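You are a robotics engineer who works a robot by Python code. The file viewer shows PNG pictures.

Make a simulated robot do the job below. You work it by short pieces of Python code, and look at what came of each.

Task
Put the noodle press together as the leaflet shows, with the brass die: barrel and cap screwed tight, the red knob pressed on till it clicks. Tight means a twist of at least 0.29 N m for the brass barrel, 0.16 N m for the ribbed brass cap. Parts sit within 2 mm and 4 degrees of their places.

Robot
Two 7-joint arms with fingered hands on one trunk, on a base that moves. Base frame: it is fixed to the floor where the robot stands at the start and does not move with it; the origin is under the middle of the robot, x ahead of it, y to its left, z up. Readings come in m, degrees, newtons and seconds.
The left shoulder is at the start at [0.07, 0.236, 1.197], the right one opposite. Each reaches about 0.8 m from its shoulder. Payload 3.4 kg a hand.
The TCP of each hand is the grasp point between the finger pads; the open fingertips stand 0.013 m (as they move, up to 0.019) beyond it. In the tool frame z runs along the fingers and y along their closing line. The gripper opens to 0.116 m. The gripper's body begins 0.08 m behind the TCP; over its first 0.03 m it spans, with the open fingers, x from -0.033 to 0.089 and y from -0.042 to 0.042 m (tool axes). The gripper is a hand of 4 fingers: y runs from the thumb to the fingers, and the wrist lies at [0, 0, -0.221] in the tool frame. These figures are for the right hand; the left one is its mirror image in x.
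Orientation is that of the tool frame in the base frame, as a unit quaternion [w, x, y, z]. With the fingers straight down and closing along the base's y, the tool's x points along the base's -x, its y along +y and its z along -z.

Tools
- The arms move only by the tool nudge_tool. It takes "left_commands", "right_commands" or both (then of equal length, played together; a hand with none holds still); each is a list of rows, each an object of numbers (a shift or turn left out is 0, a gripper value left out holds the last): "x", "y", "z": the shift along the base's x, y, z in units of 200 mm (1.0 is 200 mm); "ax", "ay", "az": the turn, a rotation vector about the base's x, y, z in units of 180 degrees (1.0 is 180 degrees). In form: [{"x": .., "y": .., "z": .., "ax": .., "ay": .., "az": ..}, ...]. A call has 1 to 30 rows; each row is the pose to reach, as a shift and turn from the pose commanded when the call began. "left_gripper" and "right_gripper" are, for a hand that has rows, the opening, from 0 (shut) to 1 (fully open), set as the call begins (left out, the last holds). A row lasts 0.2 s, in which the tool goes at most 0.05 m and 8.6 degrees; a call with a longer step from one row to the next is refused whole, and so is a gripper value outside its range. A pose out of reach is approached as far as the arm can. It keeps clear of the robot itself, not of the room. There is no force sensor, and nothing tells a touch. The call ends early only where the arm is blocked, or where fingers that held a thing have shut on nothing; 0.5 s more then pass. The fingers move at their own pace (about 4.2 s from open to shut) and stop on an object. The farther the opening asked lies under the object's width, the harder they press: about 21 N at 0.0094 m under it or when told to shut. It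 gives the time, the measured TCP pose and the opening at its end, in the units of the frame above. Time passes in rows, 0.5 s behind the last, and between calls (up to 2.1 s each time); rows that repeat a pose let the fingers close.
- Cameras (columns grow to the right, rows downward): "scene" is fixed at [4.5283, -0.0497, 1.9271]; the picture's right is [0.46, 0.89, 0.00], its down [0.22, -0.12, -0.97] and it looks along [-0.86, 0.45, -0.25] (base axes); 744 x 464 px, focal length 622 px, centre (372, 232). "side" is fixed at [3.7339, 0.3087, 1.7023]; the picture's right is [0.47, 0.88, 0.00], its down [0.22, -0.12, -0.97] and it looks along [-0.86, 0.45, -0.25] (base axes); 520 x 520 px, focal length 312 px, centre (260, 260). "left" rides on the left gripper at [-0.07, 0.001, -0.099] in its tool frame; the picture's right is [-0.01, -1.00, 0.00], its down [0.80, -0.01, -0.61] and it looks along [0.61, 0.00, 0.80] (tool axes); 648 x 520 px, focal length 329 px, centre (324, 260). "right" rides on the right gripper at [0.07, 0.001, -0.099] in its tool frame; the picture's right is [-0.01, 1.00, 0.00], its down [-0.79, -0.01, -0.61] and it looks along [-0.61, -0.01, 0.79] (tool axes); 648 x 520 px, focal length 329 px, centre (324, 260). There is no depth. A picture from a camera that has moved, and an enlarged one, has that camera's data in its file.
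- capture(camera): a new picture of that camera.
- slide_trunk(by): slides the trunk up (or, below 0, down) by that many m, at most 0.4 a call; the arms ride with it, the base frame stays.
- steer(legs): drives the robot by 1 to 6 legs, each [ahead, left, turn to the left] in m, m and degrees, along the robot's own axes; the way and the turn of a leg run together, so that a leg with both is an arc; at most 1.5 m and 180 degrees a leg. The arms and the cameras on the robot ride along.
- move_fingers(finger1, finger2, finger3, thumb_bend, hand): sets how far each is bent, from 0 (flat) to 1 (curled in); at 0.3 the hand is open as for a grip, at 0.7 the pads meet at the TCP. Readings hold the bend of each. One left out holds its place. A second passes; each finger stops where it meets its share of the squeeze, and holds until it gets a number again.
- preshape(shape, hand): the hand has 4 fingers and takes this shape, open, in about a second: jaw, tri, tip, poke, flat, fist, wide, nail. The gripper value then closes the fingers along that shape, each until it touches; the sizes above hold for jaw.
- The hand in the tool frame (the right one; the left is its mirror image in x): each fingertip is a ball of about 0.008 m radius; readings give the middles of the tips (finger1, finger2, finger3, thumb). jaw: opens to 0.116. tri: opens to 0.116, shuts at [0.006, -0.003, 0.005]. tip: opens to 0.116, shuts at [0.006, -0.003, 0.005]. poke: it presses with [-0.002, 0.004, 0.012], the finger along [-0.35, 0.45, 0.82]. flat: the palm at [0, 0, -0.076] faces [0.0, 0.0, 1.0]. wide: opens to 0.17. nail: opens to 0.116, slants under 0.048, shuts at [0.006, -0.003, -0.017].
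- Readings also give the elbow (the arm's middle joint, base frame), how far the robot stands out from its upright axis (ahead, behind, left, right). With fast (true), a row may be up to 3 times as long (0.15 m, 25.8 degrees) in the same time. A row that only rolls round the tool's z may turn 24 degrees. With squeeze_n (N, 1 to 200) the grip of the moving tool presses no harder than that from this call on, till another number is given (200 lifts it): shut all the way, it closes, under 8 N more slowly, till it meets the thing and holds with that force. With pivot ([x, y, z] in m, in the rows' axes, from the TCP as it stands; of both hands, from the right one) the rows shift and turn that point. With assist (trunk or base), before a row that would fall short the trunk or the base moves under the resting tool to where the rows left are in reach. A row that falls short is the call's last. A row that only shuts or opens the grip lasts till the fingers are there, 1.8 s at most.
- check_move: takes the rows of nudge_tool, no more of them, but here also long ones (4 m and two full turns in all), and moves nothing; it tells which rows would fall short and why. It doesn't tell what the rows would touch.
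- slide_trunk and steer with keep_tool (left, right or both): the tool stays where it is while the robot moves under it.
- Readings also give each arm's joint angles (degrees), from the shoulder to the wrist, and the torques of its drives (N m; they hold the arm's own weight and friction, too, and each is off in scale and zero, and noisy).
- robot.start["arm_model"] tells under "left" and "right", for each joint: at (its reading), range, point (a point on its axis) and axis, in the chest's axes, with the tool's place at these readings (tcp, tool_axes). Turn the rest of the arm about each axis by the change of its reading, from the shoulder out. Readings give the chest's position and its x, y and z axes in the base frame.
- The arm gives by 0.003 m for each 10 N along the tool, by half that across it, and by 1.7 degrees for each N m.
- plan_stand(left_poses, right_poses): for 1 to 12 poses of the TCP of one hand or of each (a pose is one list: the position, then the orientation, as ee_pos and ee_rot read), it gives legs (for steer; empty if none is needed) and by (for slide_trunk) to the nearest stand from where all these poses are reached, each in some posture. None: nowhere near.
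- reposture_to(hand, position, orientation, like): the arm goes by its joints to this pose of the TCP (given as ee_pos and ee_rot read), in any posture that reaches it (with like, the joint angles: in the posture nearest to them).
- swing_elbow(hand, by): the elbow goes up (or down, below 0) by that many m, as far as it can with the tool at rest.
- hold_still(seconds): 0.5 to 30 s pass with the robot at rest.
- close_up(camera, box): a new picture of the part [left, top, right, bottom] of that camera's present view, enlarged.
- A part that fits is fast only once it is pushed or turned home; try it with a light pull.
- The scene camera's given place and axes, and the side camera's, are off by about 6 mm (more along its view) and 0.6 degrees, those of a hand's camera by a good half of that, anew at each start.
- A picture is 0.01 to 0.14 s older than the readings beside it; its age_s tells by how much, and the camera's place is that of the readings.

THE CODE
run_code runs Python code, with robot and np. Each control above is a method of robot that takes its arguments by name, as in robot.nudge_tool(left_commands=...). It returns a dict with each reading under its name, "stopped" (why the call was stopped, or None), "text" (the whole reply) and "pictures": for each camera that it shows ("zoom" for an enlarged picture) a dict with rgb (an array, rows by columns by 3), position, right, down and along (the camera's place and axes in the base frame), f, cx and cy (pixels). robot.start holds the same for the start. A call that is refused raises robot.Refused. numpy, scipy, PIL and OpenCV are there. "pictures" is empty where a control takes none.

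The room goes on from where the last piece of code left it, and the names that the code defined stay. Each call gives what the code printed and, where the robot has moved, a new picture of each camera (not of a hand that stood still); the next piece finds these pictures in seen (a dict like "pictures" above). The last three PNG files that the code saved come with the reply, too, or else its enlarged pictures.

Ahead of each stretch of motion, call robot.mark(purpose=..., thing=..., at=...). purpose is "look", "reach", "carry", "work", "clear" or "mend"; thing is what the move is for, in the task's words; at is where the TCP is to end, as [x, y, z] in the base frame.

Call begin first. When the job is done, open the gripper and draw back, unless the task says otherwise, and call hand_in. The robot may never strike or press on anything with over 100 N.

Request:
begin()

```text
The code runs in /workdir/runs/start0.
t: 0.0
left_ee_pos: [0.3752, 0.2933, 1.1514]
left_ee_rot: [-0.001, 0.0, 1.0, -0.001]
left_grip_width: 0.116
left_shape: jaw
left_bend: [0.3, 0.3, 0.3, 0.3]
left_fingertips: [[-0.019, 0.0655, 0.0043], [0.019, 0.0662, 0.0046], [0.0187, -0.0653, 0.0046], [-0.0192, -0.0659, 0.0047]]
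left_joint angles: [-6.4, 124.7, 26.8, 116.2, -51.3, 89.4, -53.6]
left_joint torques: [6.18, 6.51, 4.74, -3.57, 0.02, -0.05, -0.04]
left_elbow: [0.1137, 0.4529, 1.3578]
right_ee_pos: [0.3457, -0.0452, 1.1982]
right_ee_rot: [0.0, 0.0, 1.0, 0.0]
right_grip_width: 0.1159
right_shape: jaw
right_bend: [0.3, 0.3, 0.3, 0.3]
right_fingertips: [[0.0186, 0.0666, 0.0047], [-0.019, 0.0659, 0.0048], [-0.0189, -0.0667, 0.005], [0.0188, -0.0659, 0.0058]]
right_joint angles: [141.1, 26.0, -102.4, 104.0, -43.4, 91.3, 163.3]
right_joint torques: [8.95, 0.87, 4.36, -4.26, -0.04, 0.04, 0.05]
right_elbow: [0.2386, -0.3291, 1.3942]
trunk travel left (down, up): [-0.703, 0.237]
robot x, y, heading: [-0.0, 0.0018, 0.0]
stands out: [0.47, 0.263, 0.532, 0.392]
chest position: [0.0026, 0.0007, 1.1972]
chest axes: [[1.0, 0.0, -0.002], [0.0, 1.0, -0.0008], [0.002, 0.0008, 1.0]]
at 0 s; pictures: scene, right, left, side
```

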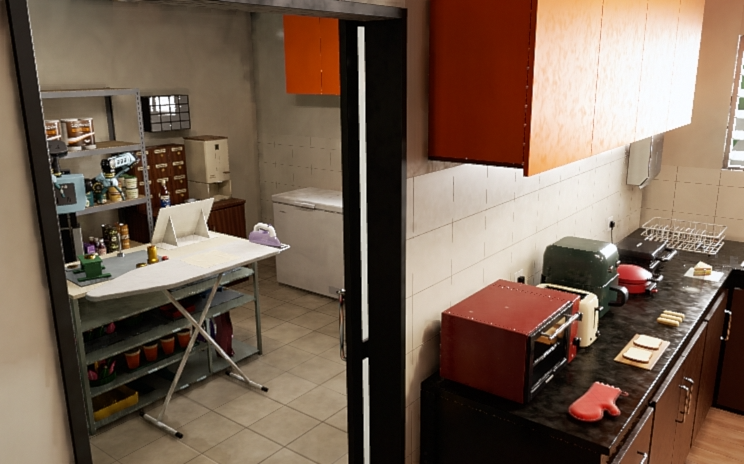

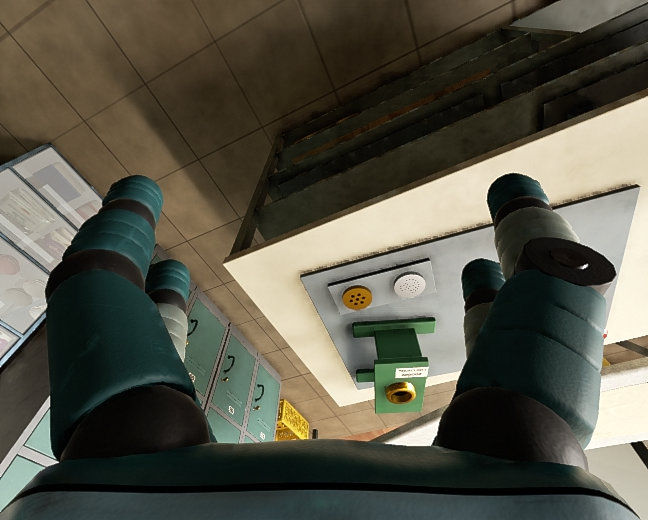

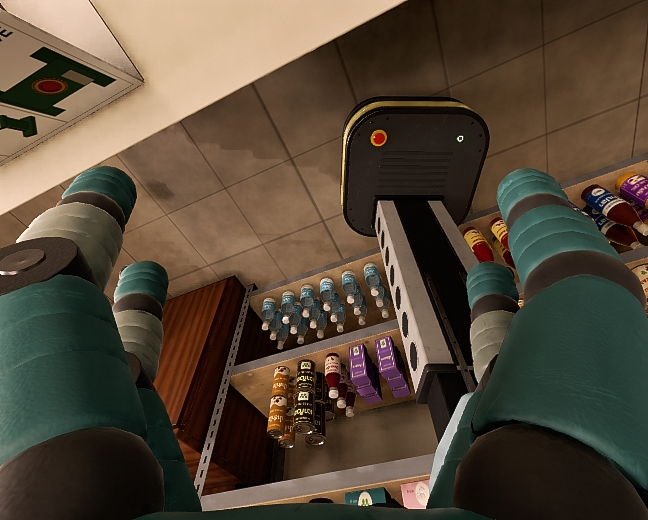

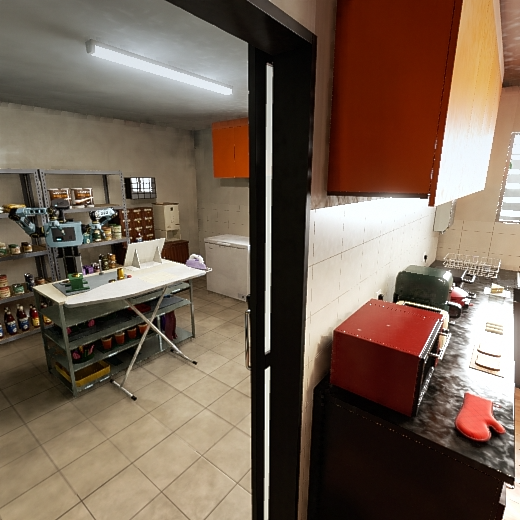

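```python
print(robot.start.keys())
print(robot.start['arm_model'])
for k,p in robot.start['pictures'].items():
    print(k,{a:b for a,b in p.items() if a!='rgb'})
from PIL import Image
def sv(p,name,scale=1):
    im=Image.fromarray(p['rgb'])
    if scale!=1: im=im.resize((int(im.width*scale),int(im.height*scale)),Image.LANCZOS)
    im.save(name)
r=robot.close_up(camera='scene',box=[50,190,230,310]); sv(r['pictures']['zoom'],'a.png'); print(r['text'])
r=robot.close_up(camera='side',box=[30,220,180,320]); sv(r['pictures']['zoom'],'b.png')
r=robot.close_up(camera='right',box=[290,230,490,430]); sv(r['pictures']['zoom'],'c.png')
```

```text
dict_keys(['stopped', 'text', 't', 'left_ee_pos', 'left_ee_rot', 'left_grip_width', 'left_shape', 'left_bend', 'left_fingertips', 'left_joint angles', 'left_joint torques', 'left_elbow', 'right_ee_pos', 'right_ee_rot', 'right_grip_width', 'right_shape', 'right_bend', 'right_fingertips', 'right_joint angles', 'right_joint torques', 'right_elbow', 'trunk travel left (down, up)', 'robot x, y, heading', 'stands out', 'chest position', 'chest axes', 'pictures', 'arm_model'])
{'left': {'at': [-6.39, 124.71, 26.76, 116.2, -51.26, 89.43, -53.62], 'range': [[-66.0, 170.0], [-23.0, 147.0], [-147.0, 147.0], [2.0, 144.0], [-164.0, 164.0], [-115.0, 115.0], [-172.0, 172.0]], 'point': [[0.0676, 0.1682, 0.0004], [0.0676, 0.2351, 0.0004], [0.0727, 0.3025, 0.0469], [0.1113, 0.4524, 0.1631], [0.2028, 0.4127, 0.1804], [0.369, 0.2903, 0.1787], [0.3692, 0.2904, 0.1237]], 'axis': [[0.0, -1.0, -0.0008], [0.994, 0.0001, -0.1094], [-0.0623, -0.8216, -0.5667], [0.3672, 0.5091, -0.7785], [-0.8052, 0.593, 0.0079], [0.593, 0.8052, 0.0025], [-0.0031, -0.0008, 1.0]], 'slides': [False, False, False, False, False, False, False], 'tcp': [0.3697, 0.2905, -0.0427], 'tool_axes':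 [[-1.0, -0.0002, -0.0031], [-0.0002, 1.0, 0.0008], [0.0031, 0.0008, -1.0]]}, 'right': {'at': [141.12, 26.03, -102.42, 104.01, -43.4, 91.32, 163.32], 'range': [[-66.0, 170.0], [-23.0, 147.0], [-147.0, 147.0], [2.0, 144.0], [-164.0, 164.0], [-115.0, 115.0], [-172.0, 172.0]], 'point': [[0.0676, -0.1702, 0.0001], [0.0676, -0.2371, 0.0], [0.1138, -0.2732, 0.0575], [0.234, -0.3321, 0.1973], [0.2806, -0.2453, 0.2205], [0.3398, -0.0476, 0.2257], [0.3399, -0.0476, 0.1707]], 'axis': [[0.0, -1.0, -0.0008], [0.7797, 0.0005, -0.6262], [0.5627, -0.4395, 0.7002], [-0.7023, 0.1927, 0.6853], [0.2869, 0.9576, 0.0248], [-0.9579, 0.287, -0.0022], [0.0026, 0.001, -1.0]], 'slides': [False, False, False, False, False, False, False], 'tcp': [0.3403, -0.0474, 0.0042], 'tool_axes': [[-1.0, 0.0, -0.0026], [0.0, 1.0, 0.001], [0.0026, 0.001, -1.0]]}}
scene {'position': array([ 4.5283, -0.0497,  1.9271]), 'right': array([0.4627, 0.8865, 0.    ]), 'down': array([ 0.2231, -0.1164, -0.9678]), 'along': array([-0.858 ,  0.4478, -0.2516]), 'f': 622.4, 'cx': 372.0, 'cy': 232.0, 'age_s': 0.105}
right {'position': array([ 0.2754, -0.0458,  1.2986]), 'right': array([ 0.0077,  1.    , -0.0019]), 'down': array([ 0.7951, -0.0051,  0.6065]), 'along': array([ 0.6065, -0.0062, -0.7951]), 'f': 329.0, 'cx': 324.0, 'cy': 260.0, 'age_s': 0.039}
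left {'position': array([0.4442, 0.2949, 1.2505]), 'right': array([ 8.9e-03, -1.0e+00,  3.0e-04]), 'down': array([-0.7945, -0.0069,  0.6072]), 'along': array([-0.6072, -0.0056, -0.7946]), 'f': 329.0, 'cx': 324.0, 'cy': 260.0, 'age_s': 0.033}
side {'position': array([3.7339, 0.3087, 1.7023]), 'right': array([0.4678, 0.8838, 0.    ]), 'down': array([ 0.2212, -0.1171, -0.9682]), 'along': array([-0.8557,  0.4529, -0.2503]), 'f': 312.0, 'cx': 260.0, 'cy': 260.0, 'age_s': 0.083}
3.87 times; it has an f, cx and cy of its own
at 0 s; pictures: a.png, b.png, c.png
```

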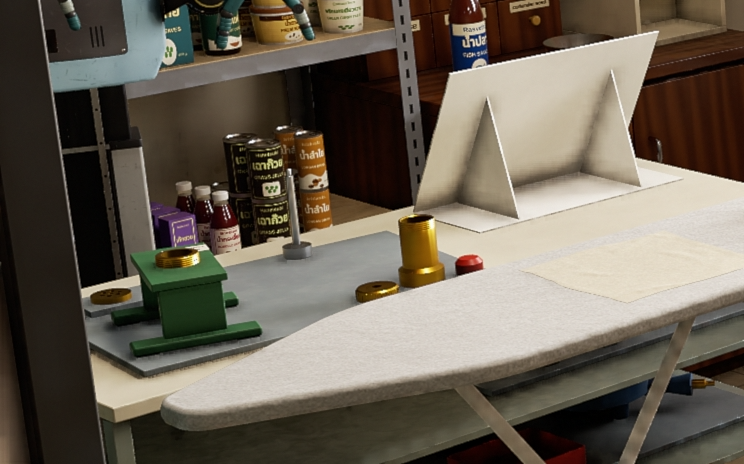

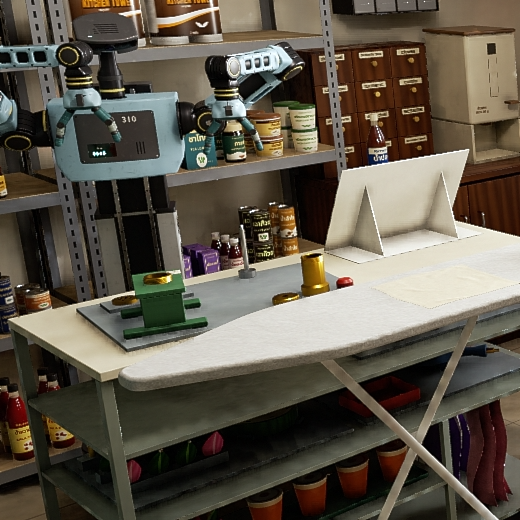

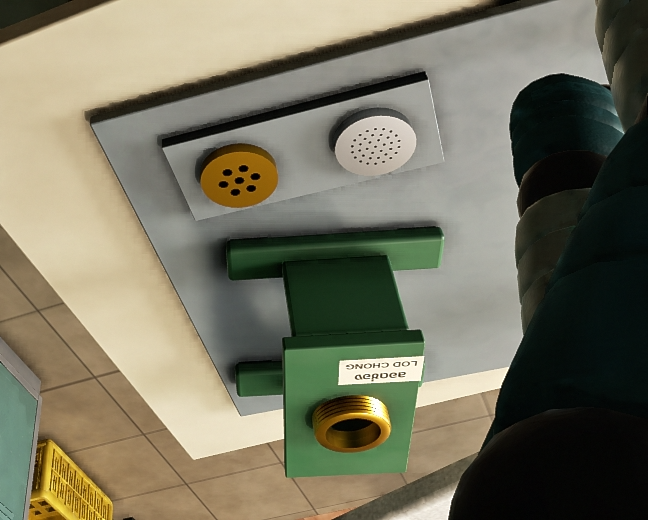

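```python
P0=robot.start['pictures']
def ray(p,u,v):
    d=p['along']+p['right']*(u-p['cx'])/p['f']+p['down']*(v-p['cy'])/p['f']
    return np.array(p['position']),d/np.linalg.norm(d)
def onz(p,u,v,z):
    o,d=ray(p,u,v); return o+d*(z-o[2])/d[2]
def tri(*obs):
    A=np.zeros((3,3));b=np.zeros(3)
    rs=[ray(*o) for o in obs]
    for o,d in rs:
        M=np.eye(3)-np.outer(d,d);A+=M;b+=M@o
    X=np.linalg.solve(A,b)
    return X,[float(np.linalg.norm(np.cross(X-o,d))) for o,d in rs]
def proj(p,X):
    d=np.array(X)-p['position']; z=d@p['along']
    return np.array([p['cx']+p['f']*(d@p['right'])/z,p['cy']+p['f']*(d@p['down'])/z])
np.set_printoptions(precision=4,suppress=True)
def cu(cam,box,name=None):
    p=robot.close_up(camera=cam,box=box)['pictures']['zoom']
    if name: sv(p,name)
    return p
zl=cu('left',[0,0,200,170],'a.png')
zs=cu('scene',[60,220,184,297],'b.png')
zd=cu('side',[48,250,135,310],'c.png')
zr=cu('right',[290,230,490,430])
for z in (zl,zs,zd,zr): print(z['rgb'].shape,z['f'],z['cx'],z['cy'])
```

```text
(520, 648, 3) 1006.2 991.1 795.3
(464, 744, 3) 3734.4 1872.0 73.0
(520, 520, 3) 1864.8 1267.1 140.5
(520, 648, 3) 855.3 152.4 78.0
at 0 s; pictures: a.png, b.png, c.png
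```

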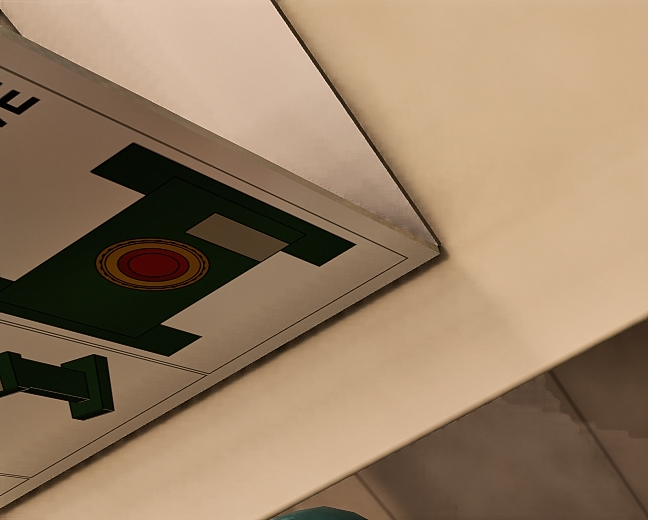

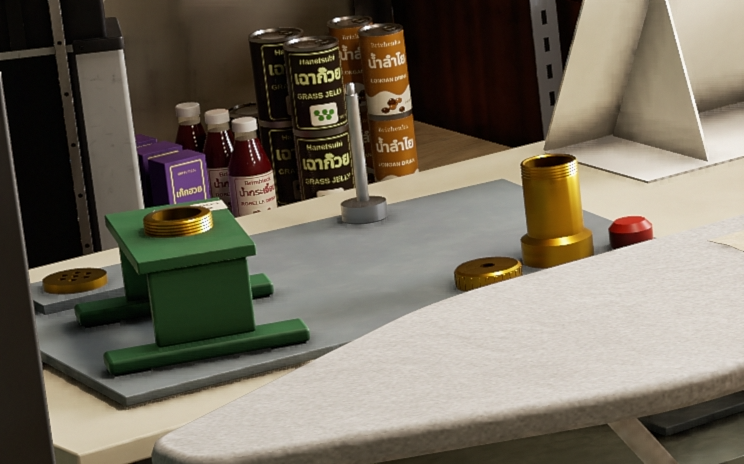

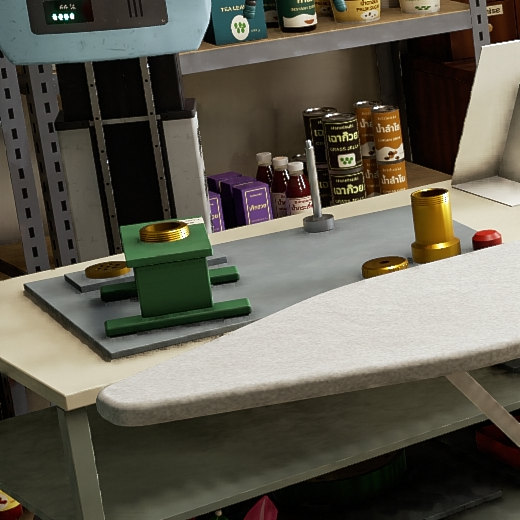

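```python
print('die',tri((zs,75,275),(zd,107,267),(zr,239,180)))
print('neck',tri((zs,178,214),(zd,164,226),(zr,351,430)))
print('matfar',tri((zs,125,400),(zd,110,355),(zr,241,416)))
print('matnear',tri((zd,24,284),(zr,90,121)))
for z in (0.80,0.82):
  print(z)
  for n,(a,b) in dict(plunger=((363,218),(319,228)),cap=((488,282),(385,275)),barrel=((558,262),(436,259)),knob=((631,243),(487,246)),leaf1=((546,150),(452,186))).items():
    print(n,onz(zs,*a,z),onz(zd,*b,z),tri((zs,*a),(zd,*b))[0])
print('leaf',tri((zs,546,150),(zd,452,186),(zl,440,248)))
zz=cu('scene',[50,190,230,310]); zz2=cu('side',[30,220,180,320])
```

```text
die (array([0.7095, 0.0148, 0.8496]), [0.0140546563960421, 0.015567693798141689, 0.0025078013316133076])
neck (array([0.8807, 0.1029, 0.9442]), [0.013797907756869742, 0.016635063494972492, 0.0038005853176414756])
matfar (array([1.0522, 0.036 , 0.8283]), [0.013712836164061062, 0.014154586068531464, 0.0020955492105764638])
matnear (array([ 0.664 , -0.0863,  0.8367]), [0.0074659454154013625, 0.00746594541540134])
0.8
plunger [0.4892 0.2818 0.8   ] [0.4291 0.3028 0.8   ] [0.2501 0.3019 0.7422]
cap [0.7795 0.3659 0.8   ] [0.7434 0.3831 0.8   ] [0.5861 0.3871 0.7472]
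barrel [0.7429 0.4377 0.8   ] [0.6952 0.4579 0.8   ] [0.5157 0.4668 0.7395]
knob [0.71   0.5141 0.8   ] [0.6613 0.5351 0.8   ] [0.4726 0.549  0.7373]
leaf1 [0.3043 0.4925 0.8   ] [0.2595 0.5186 0.8   ] [-0.0256  0.5353  0.719 ]
0.82
plunger [0.5609 0.276  0.82  ] [0.5023 0.3029 0.82  ] [0.2501 0.3019 0.7422]
cap [0.846  0.3585 0.82  ] [0.8097 0.3814 0.82  ] [0.5861 0.3871 0.7472]
barrel [0.81  0.429 0.82 ] [0.7626 0.4546 0.82  ] [0.5157 0.4668 0.7395]
knob [0.7777 0.5041 0.82  ] [0.7294 0.5301 0.82  ] [0.4726 0.549  0.7373]
leaf1 [0.3793 0.4828 0.82  ] [0.3365 0.514  0.82  ] [-0.0256  0.5353  0.719 ]
leaf (array([0.3754, 0.4987, 0.8249]), [0.016429474351666362, 0.013972452887100355, 0.00261748927394849])
at 0 s; pictures: 009_zoom.png, 010_zoom.png
```

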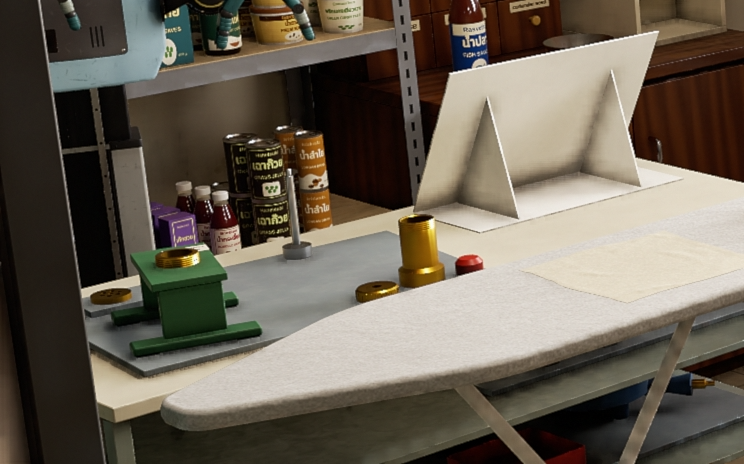

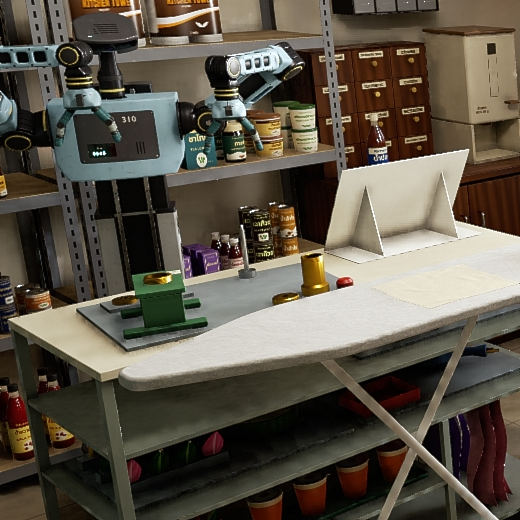

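```python
R0=P0['right'];L0=P0['left']
z=0.825
for p,uv in ((R0,(223,263)),(R0,(647,95)),(R0,(339,407)),(L0,(405,0)),(L0,(0,215)),(L0,(143,81)),(L0,(0,166))):
    print(uv,onz(p,*uv,z))
for uv in ((300,276),(640,185),(357,390)): print('mat',onz(R0,*uv,0.832))
print('base',[onz(L0,*uv,0.2) for uv in ((343,140),(360,100),(460,98),(490,140),(470,215),(345,225))])
print('shelf',[onz(L0,*uv,0.1) for uv in ((250,292),(380,250),(480,215),(647,157))])
print('leaf',onz(zz,683,178,0.825),onz(zz,480,232,0.825),onz(zz,414,208,0.825))
print('leaf',onz(zz2,480,236,0.825),onz(zz2,364,266,0.825),onz(zz2,325,251,0.825))
```

```text
(223, 263) [ 0.6424 -0.2338  0.825 ]
(647, 95) [0.368  0.3749 0.825 ]
(339, 407) [ 1.1446 -0.0123  0.825 ]
(405, 0) [0.4518 0.2126 0.825 ]
(0, 215) [0.1983 0.7699 0.825 ]
(143, 81) [0.3762 0.5023 0.825 ]
(0, 166) [0.2733 0.726  0.825 ]
mat [ 0.6683 -0.0942  0.832 ]
mat [0.4913 0.4309 0.832 ]
mat [1.0492 0.0315 0.832 ]
base [array([0.1166, 0.232 , 0.2   ]), array([0.2323, 0.1873, 0.2   ]), array([ 0.2402, -0.1043,  0.2   ]), array([ 0.1206, -0.23  ,  0.2   ]), array([-0.1479, -0.2419,  0.2   ]), array([-0.1942,  0.2109,  0.2   ])]
shelf [array([-0.6295,  0.6369,  0.1   ]), array([-0.3787,  0.0464,  0.1   ]), array([-0.2039, -0.3329,  0.1   ]), array([ 0.0355, -0.8565,  0.1   ])]
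leaf [0.386  0.9382 0.825 ] [0.5736 0.5564 0.825 ] [0.3713 0.4835 0.825 ]
leaf [0.3893 0.9584 0.825 ] [0.5678 0.5976 0.825 ] [0.3483 0.5147 0.825 ]
at 0 s; pictures: none, as the robot has not moved
```

```python
from scipy.spatial.transform import Rotation as Rot
from scipy.optimize import least_squares
import cv2
def q2R(q): return Rot.from_quat([q[1],q[2],q[3],q[0]])
def R2q(R): x,y,z,w=R.as_quat(); return [float(w),float(x),float(y),float(z)]
def Rz(a): return Rot.from_euler('z',a,degrees=True)
DOWN=q2R([0,0,1,0])
def Ldown(look): return Rz(look-180)*DOWN     # left hand straight down, camera looking toward heading 'look'
def tilt(head,a): # swing the fingers from down toward heading by a degrees
    return Rot.from_rotvec(np.radians(a)*np.array([np.sin(np.radians(head)),-np.cos(np.radians(head)),0]))
AM=robot.start['arm_model']
def fk(h,q,all=False):
    m=AM[h]; R=np.eye(3); t=np.zeros(3); pts=[]
    for i in range(7):
        a=np.array(m['axis'][i]);a=a/np.linalg.norm(a);p=np.array(m['point'][i])
        Ri=Rot.from_rotvec(a*np.radians(q[i]-m['at'][i])).as_matrix()
        pts.append(R@p+t)
        t=R@(p-Ri@p)+t; R=R@Ri
    o=(R@np.array(m['tcp'])+t, R@np.array(m['tool_axes']).T)
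    return o+(pts,) if all else o
for e in (2,10,20,30,40,60):
    q=list(AM['left']['at']);q[3]=e;_,_,pts=fk('left',q,True);print(e,np.linalg.norm(pts[5]-pts[1]))
S=robot.start
CMD={h:[np.array(S[h+'_ee_pos']),DOWN] for h in ('left','right')}
def prof(n):
    t=np.arange(1,n+1)/n
    if n<4: return t
    a=min(0.3,2.5/n); v=1/(1-a)
    return np.where(t<a,v*t*t/(2*a),np.where(t>1-a,1-v*(1-t)**2/(2*a),v*(t-a/2)))
def mkrows(h,wps,step=0.035,astep=7.5,n=None):
    # wps: list of (pos,Rot); rounded polyline
    p0,R0=CMD[h]; P=[p0]+[np.array(w[0],float) for w in wps]; Rs=[R0]
    for w in wps: Rs.append(w[1] if w[1] is not None else Rs[-1])
    L=[max(np.linalg.norm(P[i+1]-P[i])/step,np.degrees((Rs[i+1]*Rs[i].inv()).magnitude())/astep,1e-6) for i in range(len(wps))]
    C=np.r_[0,np.cumsum(L)]
    if n is None:
        n=max(1,int(np.ceil(C[-1])))
        while np.max(np.diff(np.r_[0,prof(n)]))*C[-1]>1.001: n+=1
    out=[]
    for s in prof(n)*C[-1]:
        i=min(np.searchsorted(C,s,side='right')-1,len(L)-1); f=(s-C[i])/L[i]
        out.append((P[i]+f*(P[i+1]-P[i]),Rot.from_rotvec(f*(Rs[i+1]*Rs[i].inv()).as_rotvec())*Rs[i]))
    return out
def torows(h,poses):
    p0,R0=CMD[h]; rows=[]; prev=np.zeros(3)
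    for p,R in poses:
        d=(p-p0)/0.2; r=(R*R0.inv()).as_rotvec()
        nr=np.linalg.norm(r)
        if nr>1e-6:
            r2=r-2*np.pi*r/nr
            if np.linalg.norm(r2-prev)<np.linalg.norm(r-prev): r=r2
        prev=r; r=r/np.pi
        rows.append(dict(x=float(d[0]),y=float(d[1]),z=float(d[2]),ax=float(r[0]),ay=float(r[1]),az=float(r[2])))
    return rows
def show(r,h):
    e=(q2R(r[h+'_ee_rot'])*CMD[h][1].inv()).as_rotvec(degrees=True)
    print(h,'t',r['t'],'stop',r['stopped'],'pos',r[h+'_ee_pos'],'err mm',np.round((np.array(r[h+'_ee_pos'])-CMD[h][0])*1000,1),'rot err',np.round(e,2),'grip',r[h+'_grip_width'])
    print('   q',r[h+'_joint angles'],'tau',r[h+'_joint torques'])
def play(poses,**kw):
    global S
    a={h+'_commands':torows(h,p) for h,p in poses.items()}
    S=robot.nudge_tool(**a,**kw)
    for h,p in poses.items():
        CMD[h]=[p[-1][0].copy(),p[-1][1]]; show(S,h)
    if S['stopped']: print(S['text'])
    return S
def go(h,wps,grip=None,step=0.035,astep=7.5,n=None,**kw):
    if grip is not None: kw[h+'_gripper']=float(grip)
    return play({h:mkrows(h,wps,step,astep,n)},**kw)
def chk(h,wps,**k):
    r=robot.check_move(**{h+'_commands':torows(h,mkrows(h,wps,**k))}); print(r['text'][:900]); return r
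print('knob from right cam',onz(R0,605,335,0.85))
chk('left',[([0.36,0.33,1.2],Ldown(280)),([0.33,0.36,1.22],Ldown(10)),([0.20,0.50,1.22],tilt(55,18)*Ldown(55))],astep=10,step=0.05)
```

```text
2 0.5778572854991496
10 0.5797551531896991
20 0.5781663177067261
30 0.572189135377545
40 0.5618694733257296
60 0.5285524470635549
knob from right cam [0.8166 0.5311 0.85  ]
every row is in reach
left fingertips at the last pose, as now bent (base frame): [[0.242, 0.447, 1.21], [0.263, 0.476, 1.222], [0.155, 0.552, 1.222], [0.134, 0.523, 1.21]]
at 0 s; pictures: scene, side
```

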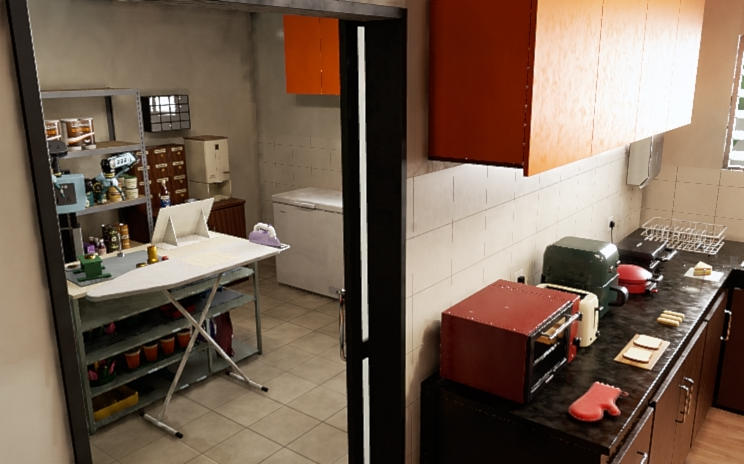

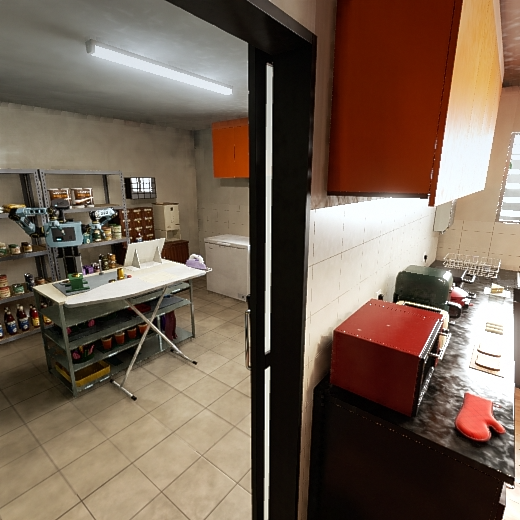

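```python
def camrel(h,p,r):
    R=q2R(r[h+'_ee_rot']).as_matrix(); return R.T@(p['position']-np.array(r[h+'_ee_pos'])),R.T@np.c_[p['right'],p['down'],p['along']]
CR={h:camrel(h,P0[h],robot.start) for h in ('left','right')}
print(CR)
def vcam(h,pos,R):
    R=R.as_matrix(); A=R@CR[h][1]
    return dict(position=np.array(pos)+R@CR[h][0],right=A[:,0],down=A[:,1],along=A[:,2],f=329.,cx=324.,cy=260.)
leaf=[(0.376,0.502,0.825),(0.2,0.883,0.825),(0.49,0.555,1.08),(0.32,0.936,1.08)]
parts=[(0.56,0.29,0.83),(0.56,0.29,0.96),(0.87,0.38,0.84),(0.84,0.45,0.84),(0.84,0.45,0.93),(0.82,0.53,0.84),(0.88,0.10,0.94)]
for pos,lk,tl in (([0.25,0.40,1.2],65,35),([0.27,0.42,1.17],62,40),([0.3,0.38,1.17],68,40)):
    c=vcam('left',pos,tilt(lk,tl)*Ldown(lk)); print(c['position'],[proj(c,X).round() for X in leaf])
c=vcam('left',[0.42,0.32,1.17],tilt(5,22)*Ldown(5)); print([proj(c,X).round() for X in parts])
r=chk('left',[([0.40,0.31,1.16],tilt(5,10)*Ldown(275)),([0.42,0.32,1.17],tilt(5,22)*Ldown(5)),([0.3,0.42,1.17],tilt(65,38)*Ldown(65))],astep=11,step=0.05)
```

```text
{'left': (array([-0.0688,  0.0014, -0.0992]), array([[-0.0089,  0.7957,  0.6056],
       [-1.    , -0.0081, -0.004 ],
       [ 0.0017, -0.6056,  0.7958]])), 'right': (array([ 0.0703, -0.0006, -0.1004]), array([[-0.0077, -0.7951, -0.6065],
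       [ 1.    , -0.0051, -0.0062],
       [ 0.0019, -0.6065,  0.7951]]))}
[0.2034 0.2967 1.2418] [array([264., -21.]), array([454., 139.]), array([195., 220.]), array([406., 280.])]
[0.2165 0.3165 1.2018] [array([269., -69.]), array([487., 110.]), array([204., 218.]), array([430., 268.])]
[0.2577 0.2715 1.2018] [array([302., -46.]), array([475., 129.]), array([225., 222.]), array([419., 272.])]
[array([292.,  78.]), array([285., 149.]), array([334., 232.]), array([370., 226.]), array([373., 265.]), array([412., 222.]), array([185., 270.])]
left hand would fall short: row 24, 25, 26 (row 24: joint 2, 7 at its end (1 is at the shoulder); short by 0.012 m and 5.0 degrees; another posture of the arm reaches the last pose; with assist the robot looks for a place from which the rows are in reach)
left fingertips at the last pose, as now bent (base frame): [[0.353, 0.38, 1.155], [0.365, 0.407, 1.179], [0.246, 0.462, 1.179], [0.233, 0.435, 1.155]]
at 0 s; pictures: scene, side
```

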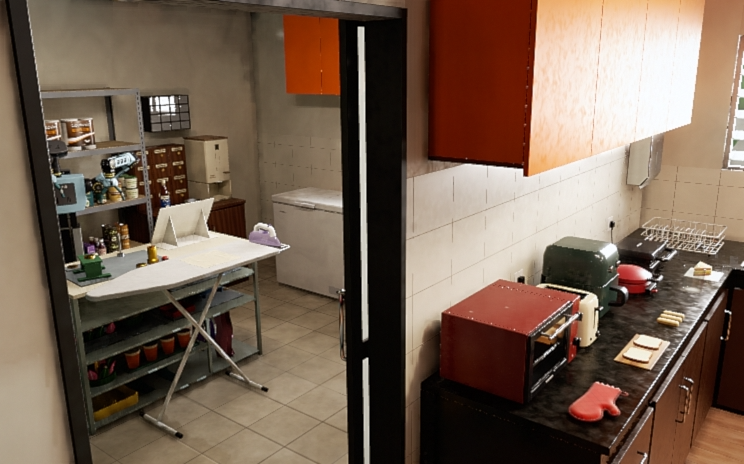

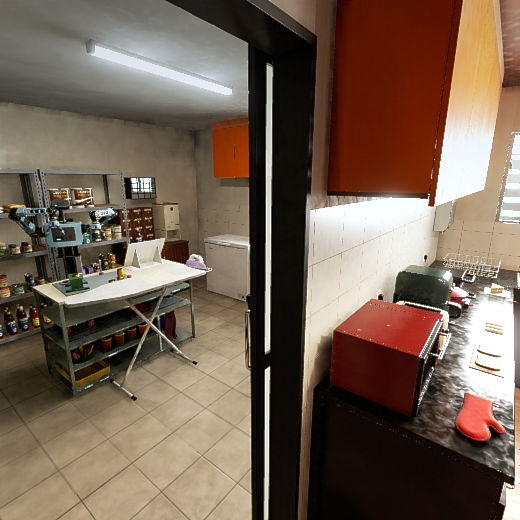

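```python
LP=([0.23,0.43,1.19],tilt(58,20)*Ldown(58))
c=vcam('left',*LP); print(c['position'],[proj(c,X).round() for X in leaf])
W1=[([0.36,0.32,1.16],tilt(5,7)*Ldown(272)),([0.33,0.36,1.175],tilt(2,16)*Ldown(2))]
c=vcam('left',*W1[-1]); print([proj(c,X).round() for X in parts])
r=chk('left',W1+[LP],astep=11,step=0.05)
if r['text'].startswith('every'):
    robot.mark(purpose='look',thing='leaflet',at=LP[0])
    r=go('left',W1,astep=8.2)
    print(r['pictures'].keys())
    L1=r['pictures']['left']
    z1=cu('left',[270,220,430,348],'a.png')
```

```text
[0.1789 0.3456 1.2597] [array([260.,  79.]), array([463., 202.]), array([192., 288.]), array([431., 351.])]
[array([274., 165.]), array([264., 228.]), array([324., 282.]), array([356., 275.]), array([358., 311.]), array([393., 271.]), array([190., 320.])]
every row is in reach
left fingertips at the last pose, as now bent (base frame): [[0.275, 0.38, 1.18], [0.294, 0.41, 1.193], [0.182, 0.48, 1.193], [0.163, 0.449, 1.18]]
left t 5.8 stop None pos [0.3305, 0.3599, 1.1753] err mm [ 0.5 -0.1  0.3] rot err [ 0.08  0.13 -0.14] grip 0.116
   q [40.2, 131.7, -13.4, 129.4, -51.2, 78.7, 113.2] tau [1.2, 6.41, 4.09, -4.02, -0.04, -0.16, -0.09]
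dict_keys([])
Traceback (most recent call last):
  File "code7", line 10, in <module>
    L1=r['pictures']['left']
       ~~~~~~~~~~~~~^^^^^^^^
KeyError: 'left'
at 6 s; pictures: scene, left, side
```

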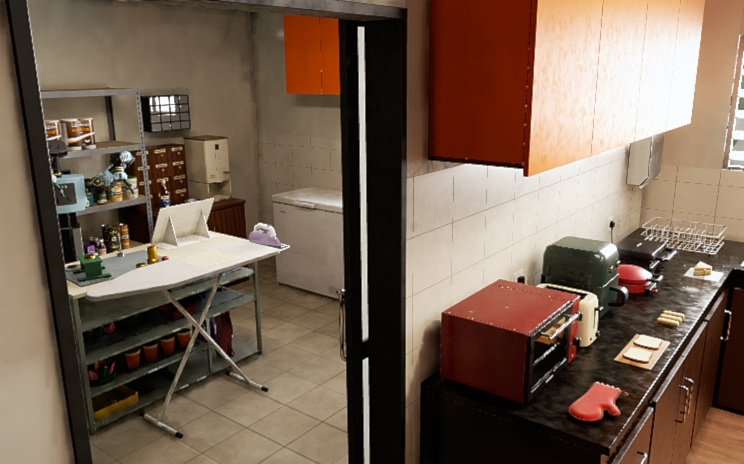

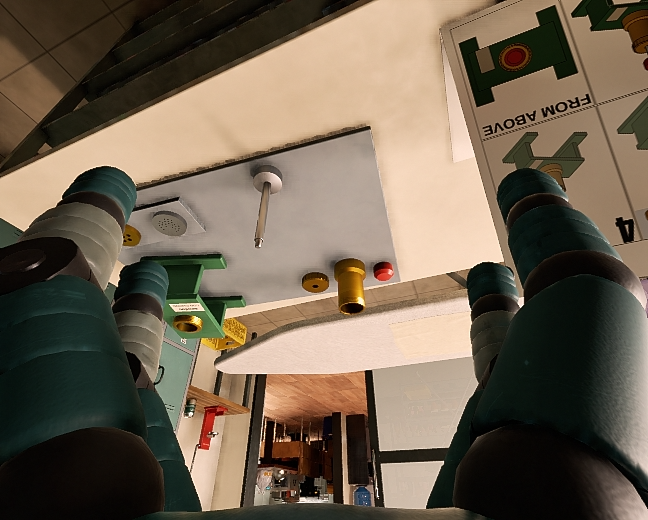

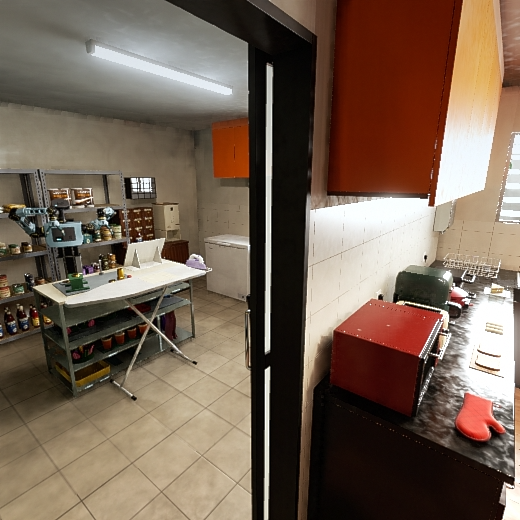

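```python
L1=seen['left']
z1a=cu('left',[295,240,403,327],'a.png')
z1b=cu('left',[205,158,325,254],'b.png')
z1c=cu('left',[100,190,290,345],'c.png')
z1d=cu('left',[430,0,648,190])
```

```text
at 6 s; pictures: a.png, b.png, c.png
```

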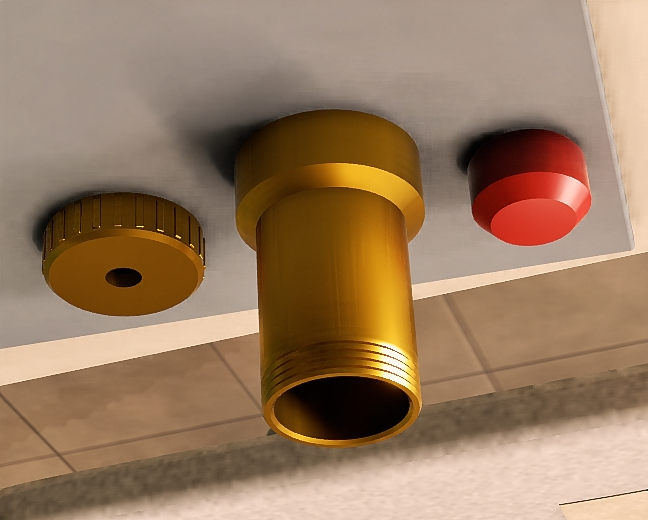

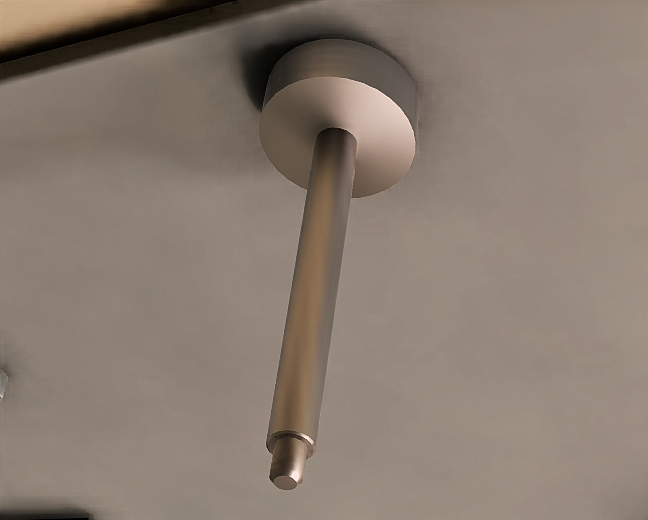

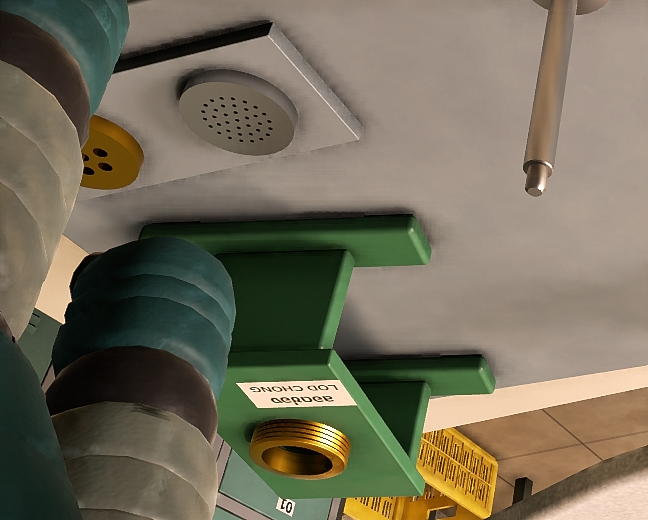

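```python
r=go('left',[LP],astep=8.2)
L2=robot.capture(camera='left')['pictures']['left']
z2=cu('left',[150,60,520,380])
Image.fromarray(z2['rgb'][::-1,::-1]).resize((1296,1040),Image.LANCZOS).save('a.png')
```

```text
left t 9.1 stop None pos [0.2277, 0.429, 1.191] err mm [-2.3 -1.   1. ] rot err [ 0.01  0.   -0.18] grip 0.116
   q [65.4, 137.5, -24.8, 137.0, -60.8, 98.9, 160.8] tau [-1.55, 4.03, 3.46, -3.67, -0.17, -0.04, -0.1]
at 9 s; pictures: scene, left, side, a.png
```

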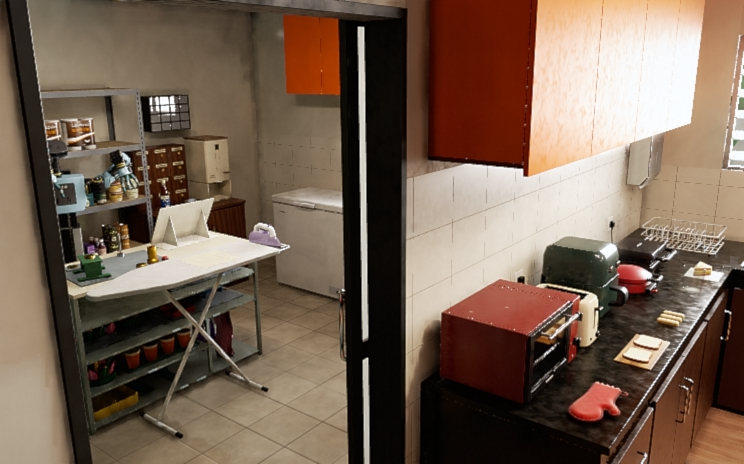

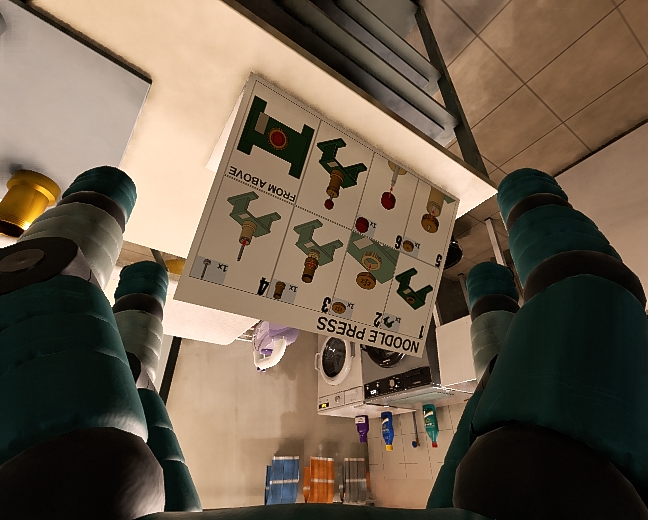

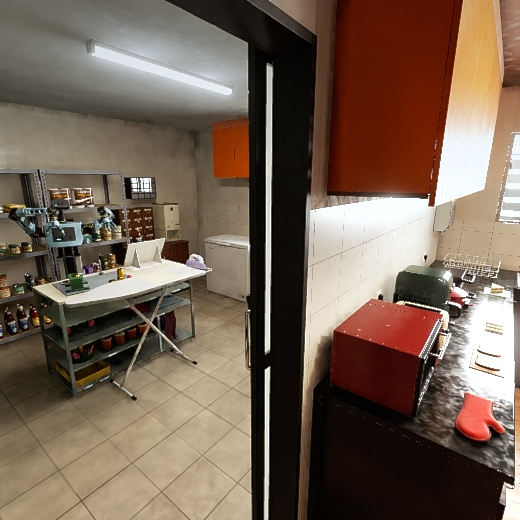

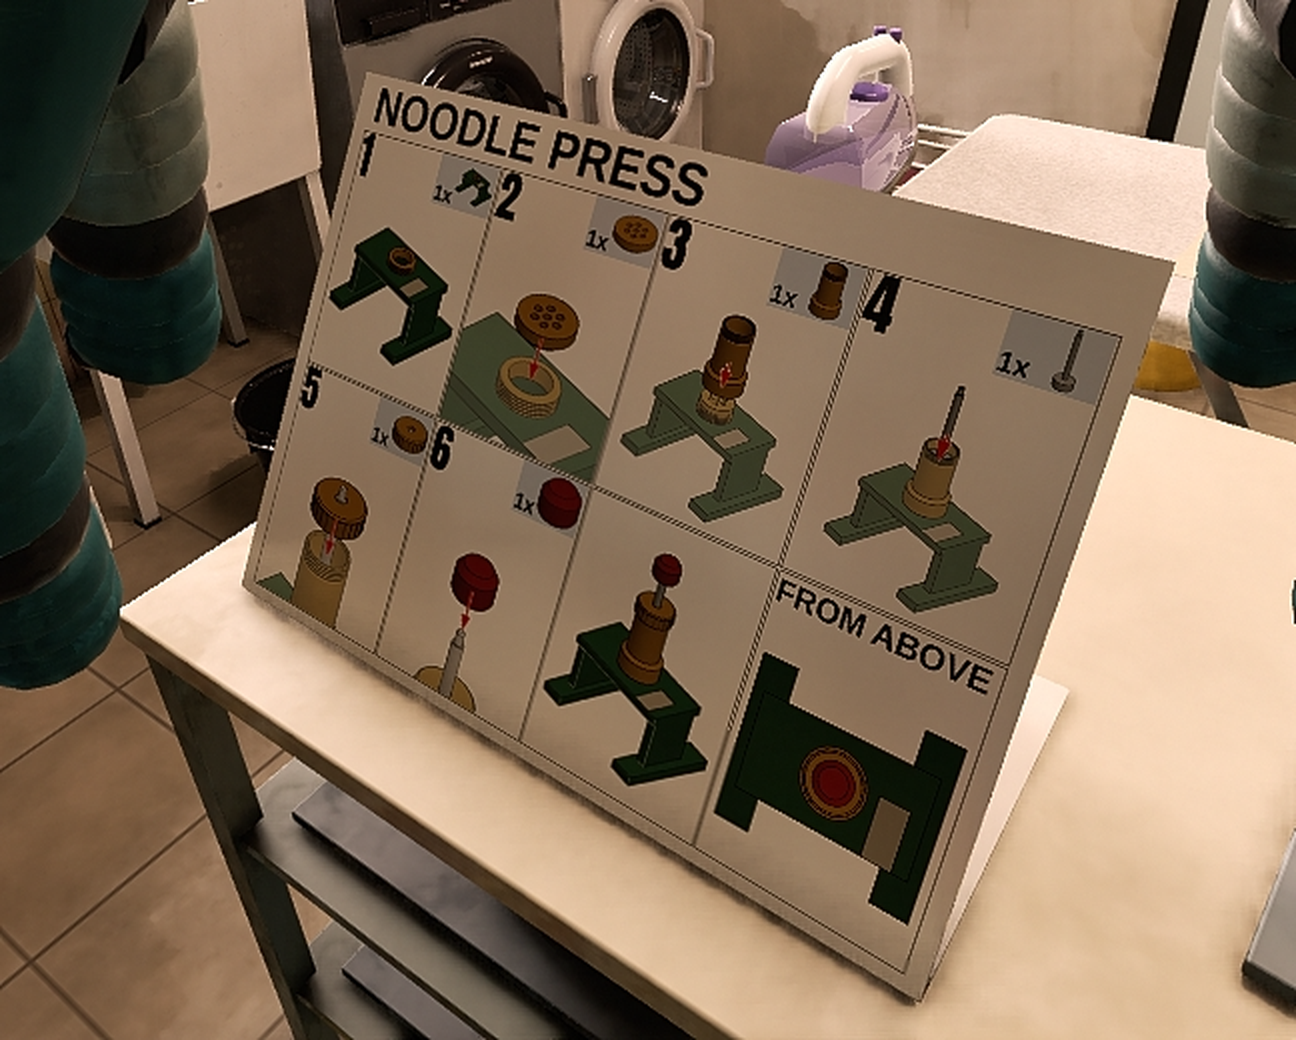

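```python
def cuf(cam,box,name,s=1.5):
    p=cu(cam,box); im=Image.fromarray(p['rgb'][::-1,::-1]); im.resize((int(im.width*s),int(im.height*s)),Image.LANCZOS).save(name); return p
a=cuf('left',[285,210,405,306],'a.png')
a=cuf('left',[305,130,455,250],'b.png')
a=cuf('left',[185,180,305,290],'c.png')
z2b=cu('left',[0,160,108,247]); z2m=cu('left',[100,40,208,127])
```

```text
at 9 s; pictures: a.png, b.png, c.png
```

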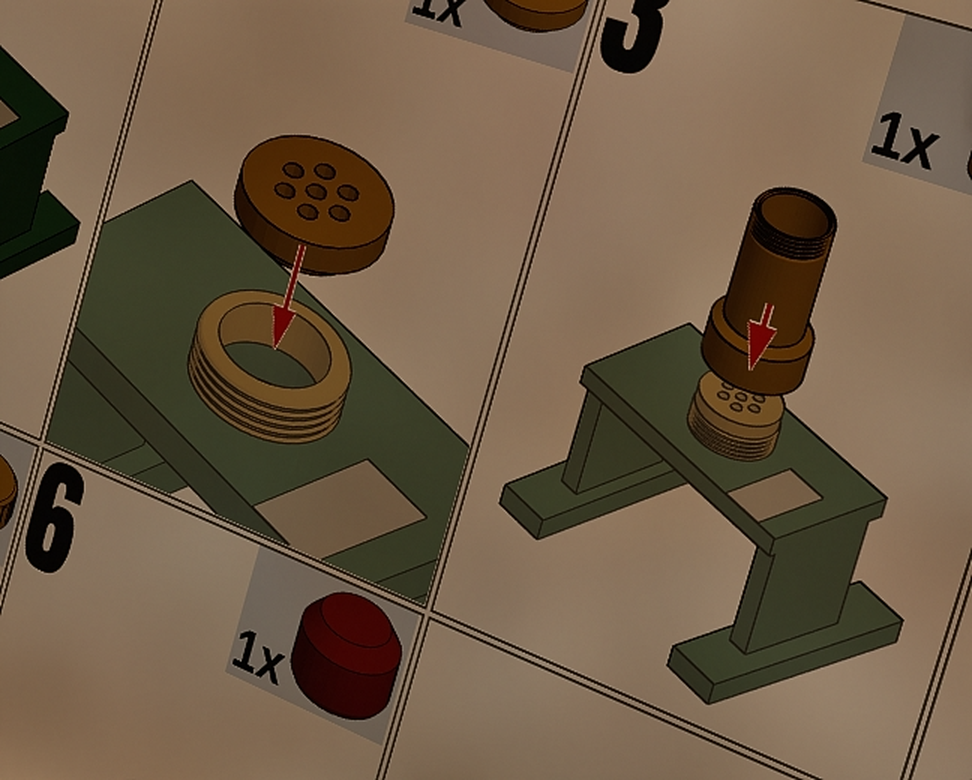

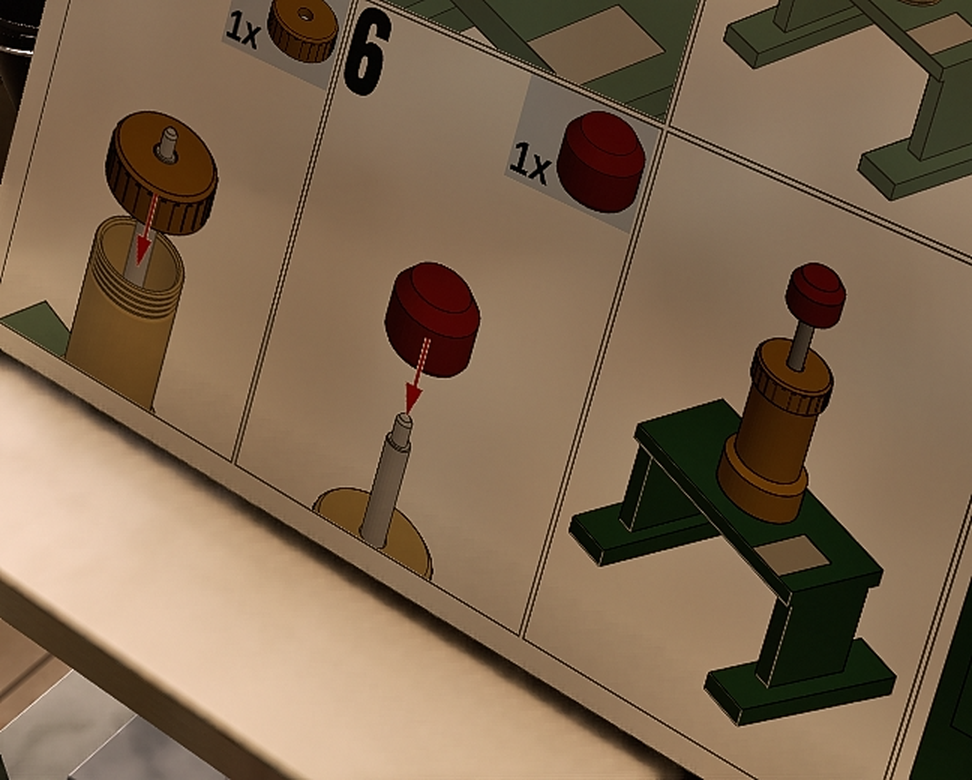

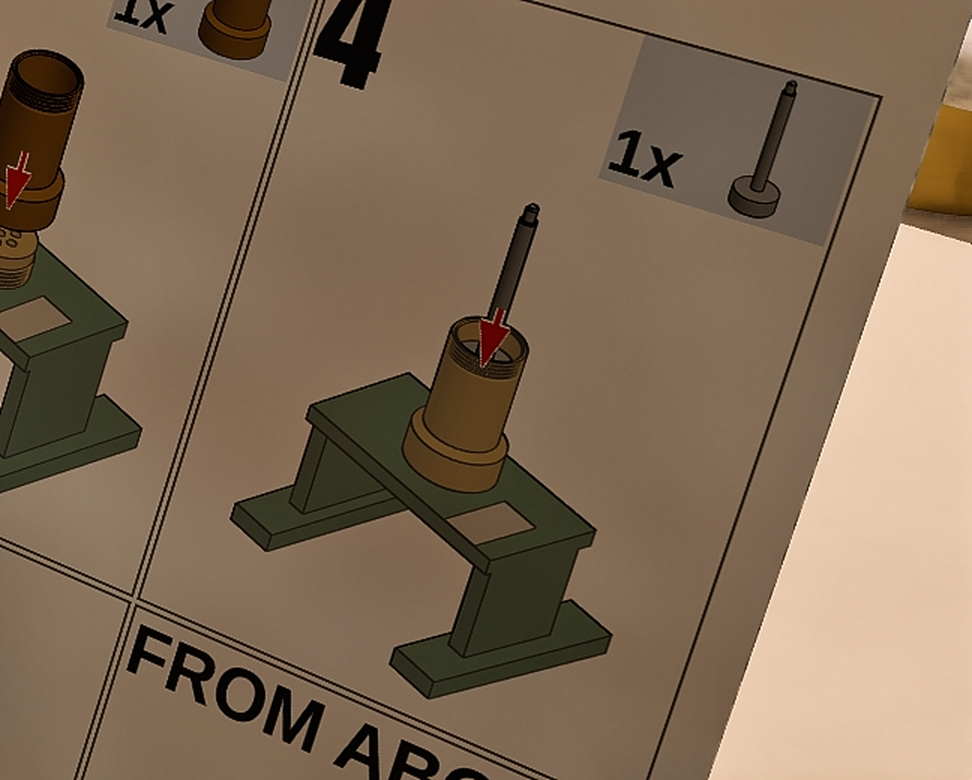

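```python
print('neck',tri((zr,351,430),(z1c,299,460)))
print('grey',tri((zr,375,146),(z1c,237,119)))
print('mat',tri((R0,640,187),(L1,370,130),(L2,151,83)))
print('plate near +y',tri((zr,425,342),(z1c,328,366)))
print('plate far +y',tri((zr,406,472),(z1c,418,494)))
print('tray corner',tri((zr,444,161),(z1c,359,140)),tri((zr,428,79),(z1c,267,35)))
def circ(p,uv,z):
    X=np.array([onz(p,u,v,z)[:2] for u,v in uv])
    s=least_squares(lambda c:np.linalg.norm(X-c[:2],axis=1)-c[2],np.r_[X.mean(0),0.02]); return s.x,np.abs(s.fun).max()
def height(p,u,v,xy):
    o,d=ray(p,u,v); t=((np.array(xy[:2])-o[:2])@d[:2])/(d[:2]@d[:2]); return o+t*d
zm=0.833
cb=circ(z1a,[(236,160),(260,127),(300,112),(335,109),(380,118),(415,145)],zm);print('barrel',cb,height(z1a,342,408,cb[0]),height(z1a,335,164,cb[0][:2]-[cb[0][2],0]))
cc=circ(z1a,[(46,225),(70,203),(100,193),(135,192),(170,201),(198,222)],zm);print('cap',cc,height(z1a,124,278,cc[0]))
ck=circ(z1a,[(470,158),(490,137),(525,128),(560,132),(581,150)],zm);print('knob',ck,height(z1a,534,222,ck[0]))
cp=circ(z1b,[(272,70),(290,48),(330,39),(375,48),(405,72),(417,95)],zm);print('pl',cp,height(z1b,286,483,cp[0]),height(z1b,291,446,cp[0]),height(z1b,337,140,cp[0]))
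```

```text
neck (array([0.8771, 0.0984, 0.9507]), [0.002859020004669776, 0.002859020004669913])
grey (array([0.6706, 0.1034, 0.8587]), [0.00014330961355325873, 0.00014330961355328952])
mat (array([0.4911, 0.4281, 0.8357]), [0.0015786212100198193, 0.002978236706617626, 0.0021842790499772002])
plate near +y (array([0.7825, 0.1387, 0.939 ]), [0.0013408551457347057, 0.0013408551457346925])
plate far +y (array([0.9533, 0.1544, 0.9409]), [0.001099267516160377, 0.0010992675161604689])
tray corner (array([0.6945, 0.1582, 0.8492]), [0.0004286584653592563, 0.0004286584653593383]) (array([0.6192, 0.1324, 0.8497]), [0.00043862673240094974, 0.00043862673240082517])
barrel (array([0.8186, 0.4357, 0.0333]), np.float64(0.00035802190377407644)) [0.8185 0.4365 0.9335] [0.7856 0.4343 0.8567]
cap (array([0.8702, 0.3627, 0.0303]), np.float64(0.00029247313889517457)) [0.8702 0.3632 0.8519]
knob (array([0.8137, 0.508 , 0.0204]), np.float64(0.00025888539412290135)) [0.8136 0.5084 0.8599]
pl (array([0.5768, 0.2822, 0.022 ]), np.float64(0.00040971352015543513)) [0.577  0.2829 0.9767] [0.5769 0.2827 0.9649] [0.5768 0.2823 0.8504]
at 9 s; pictures: none, as the robot has not moved
```

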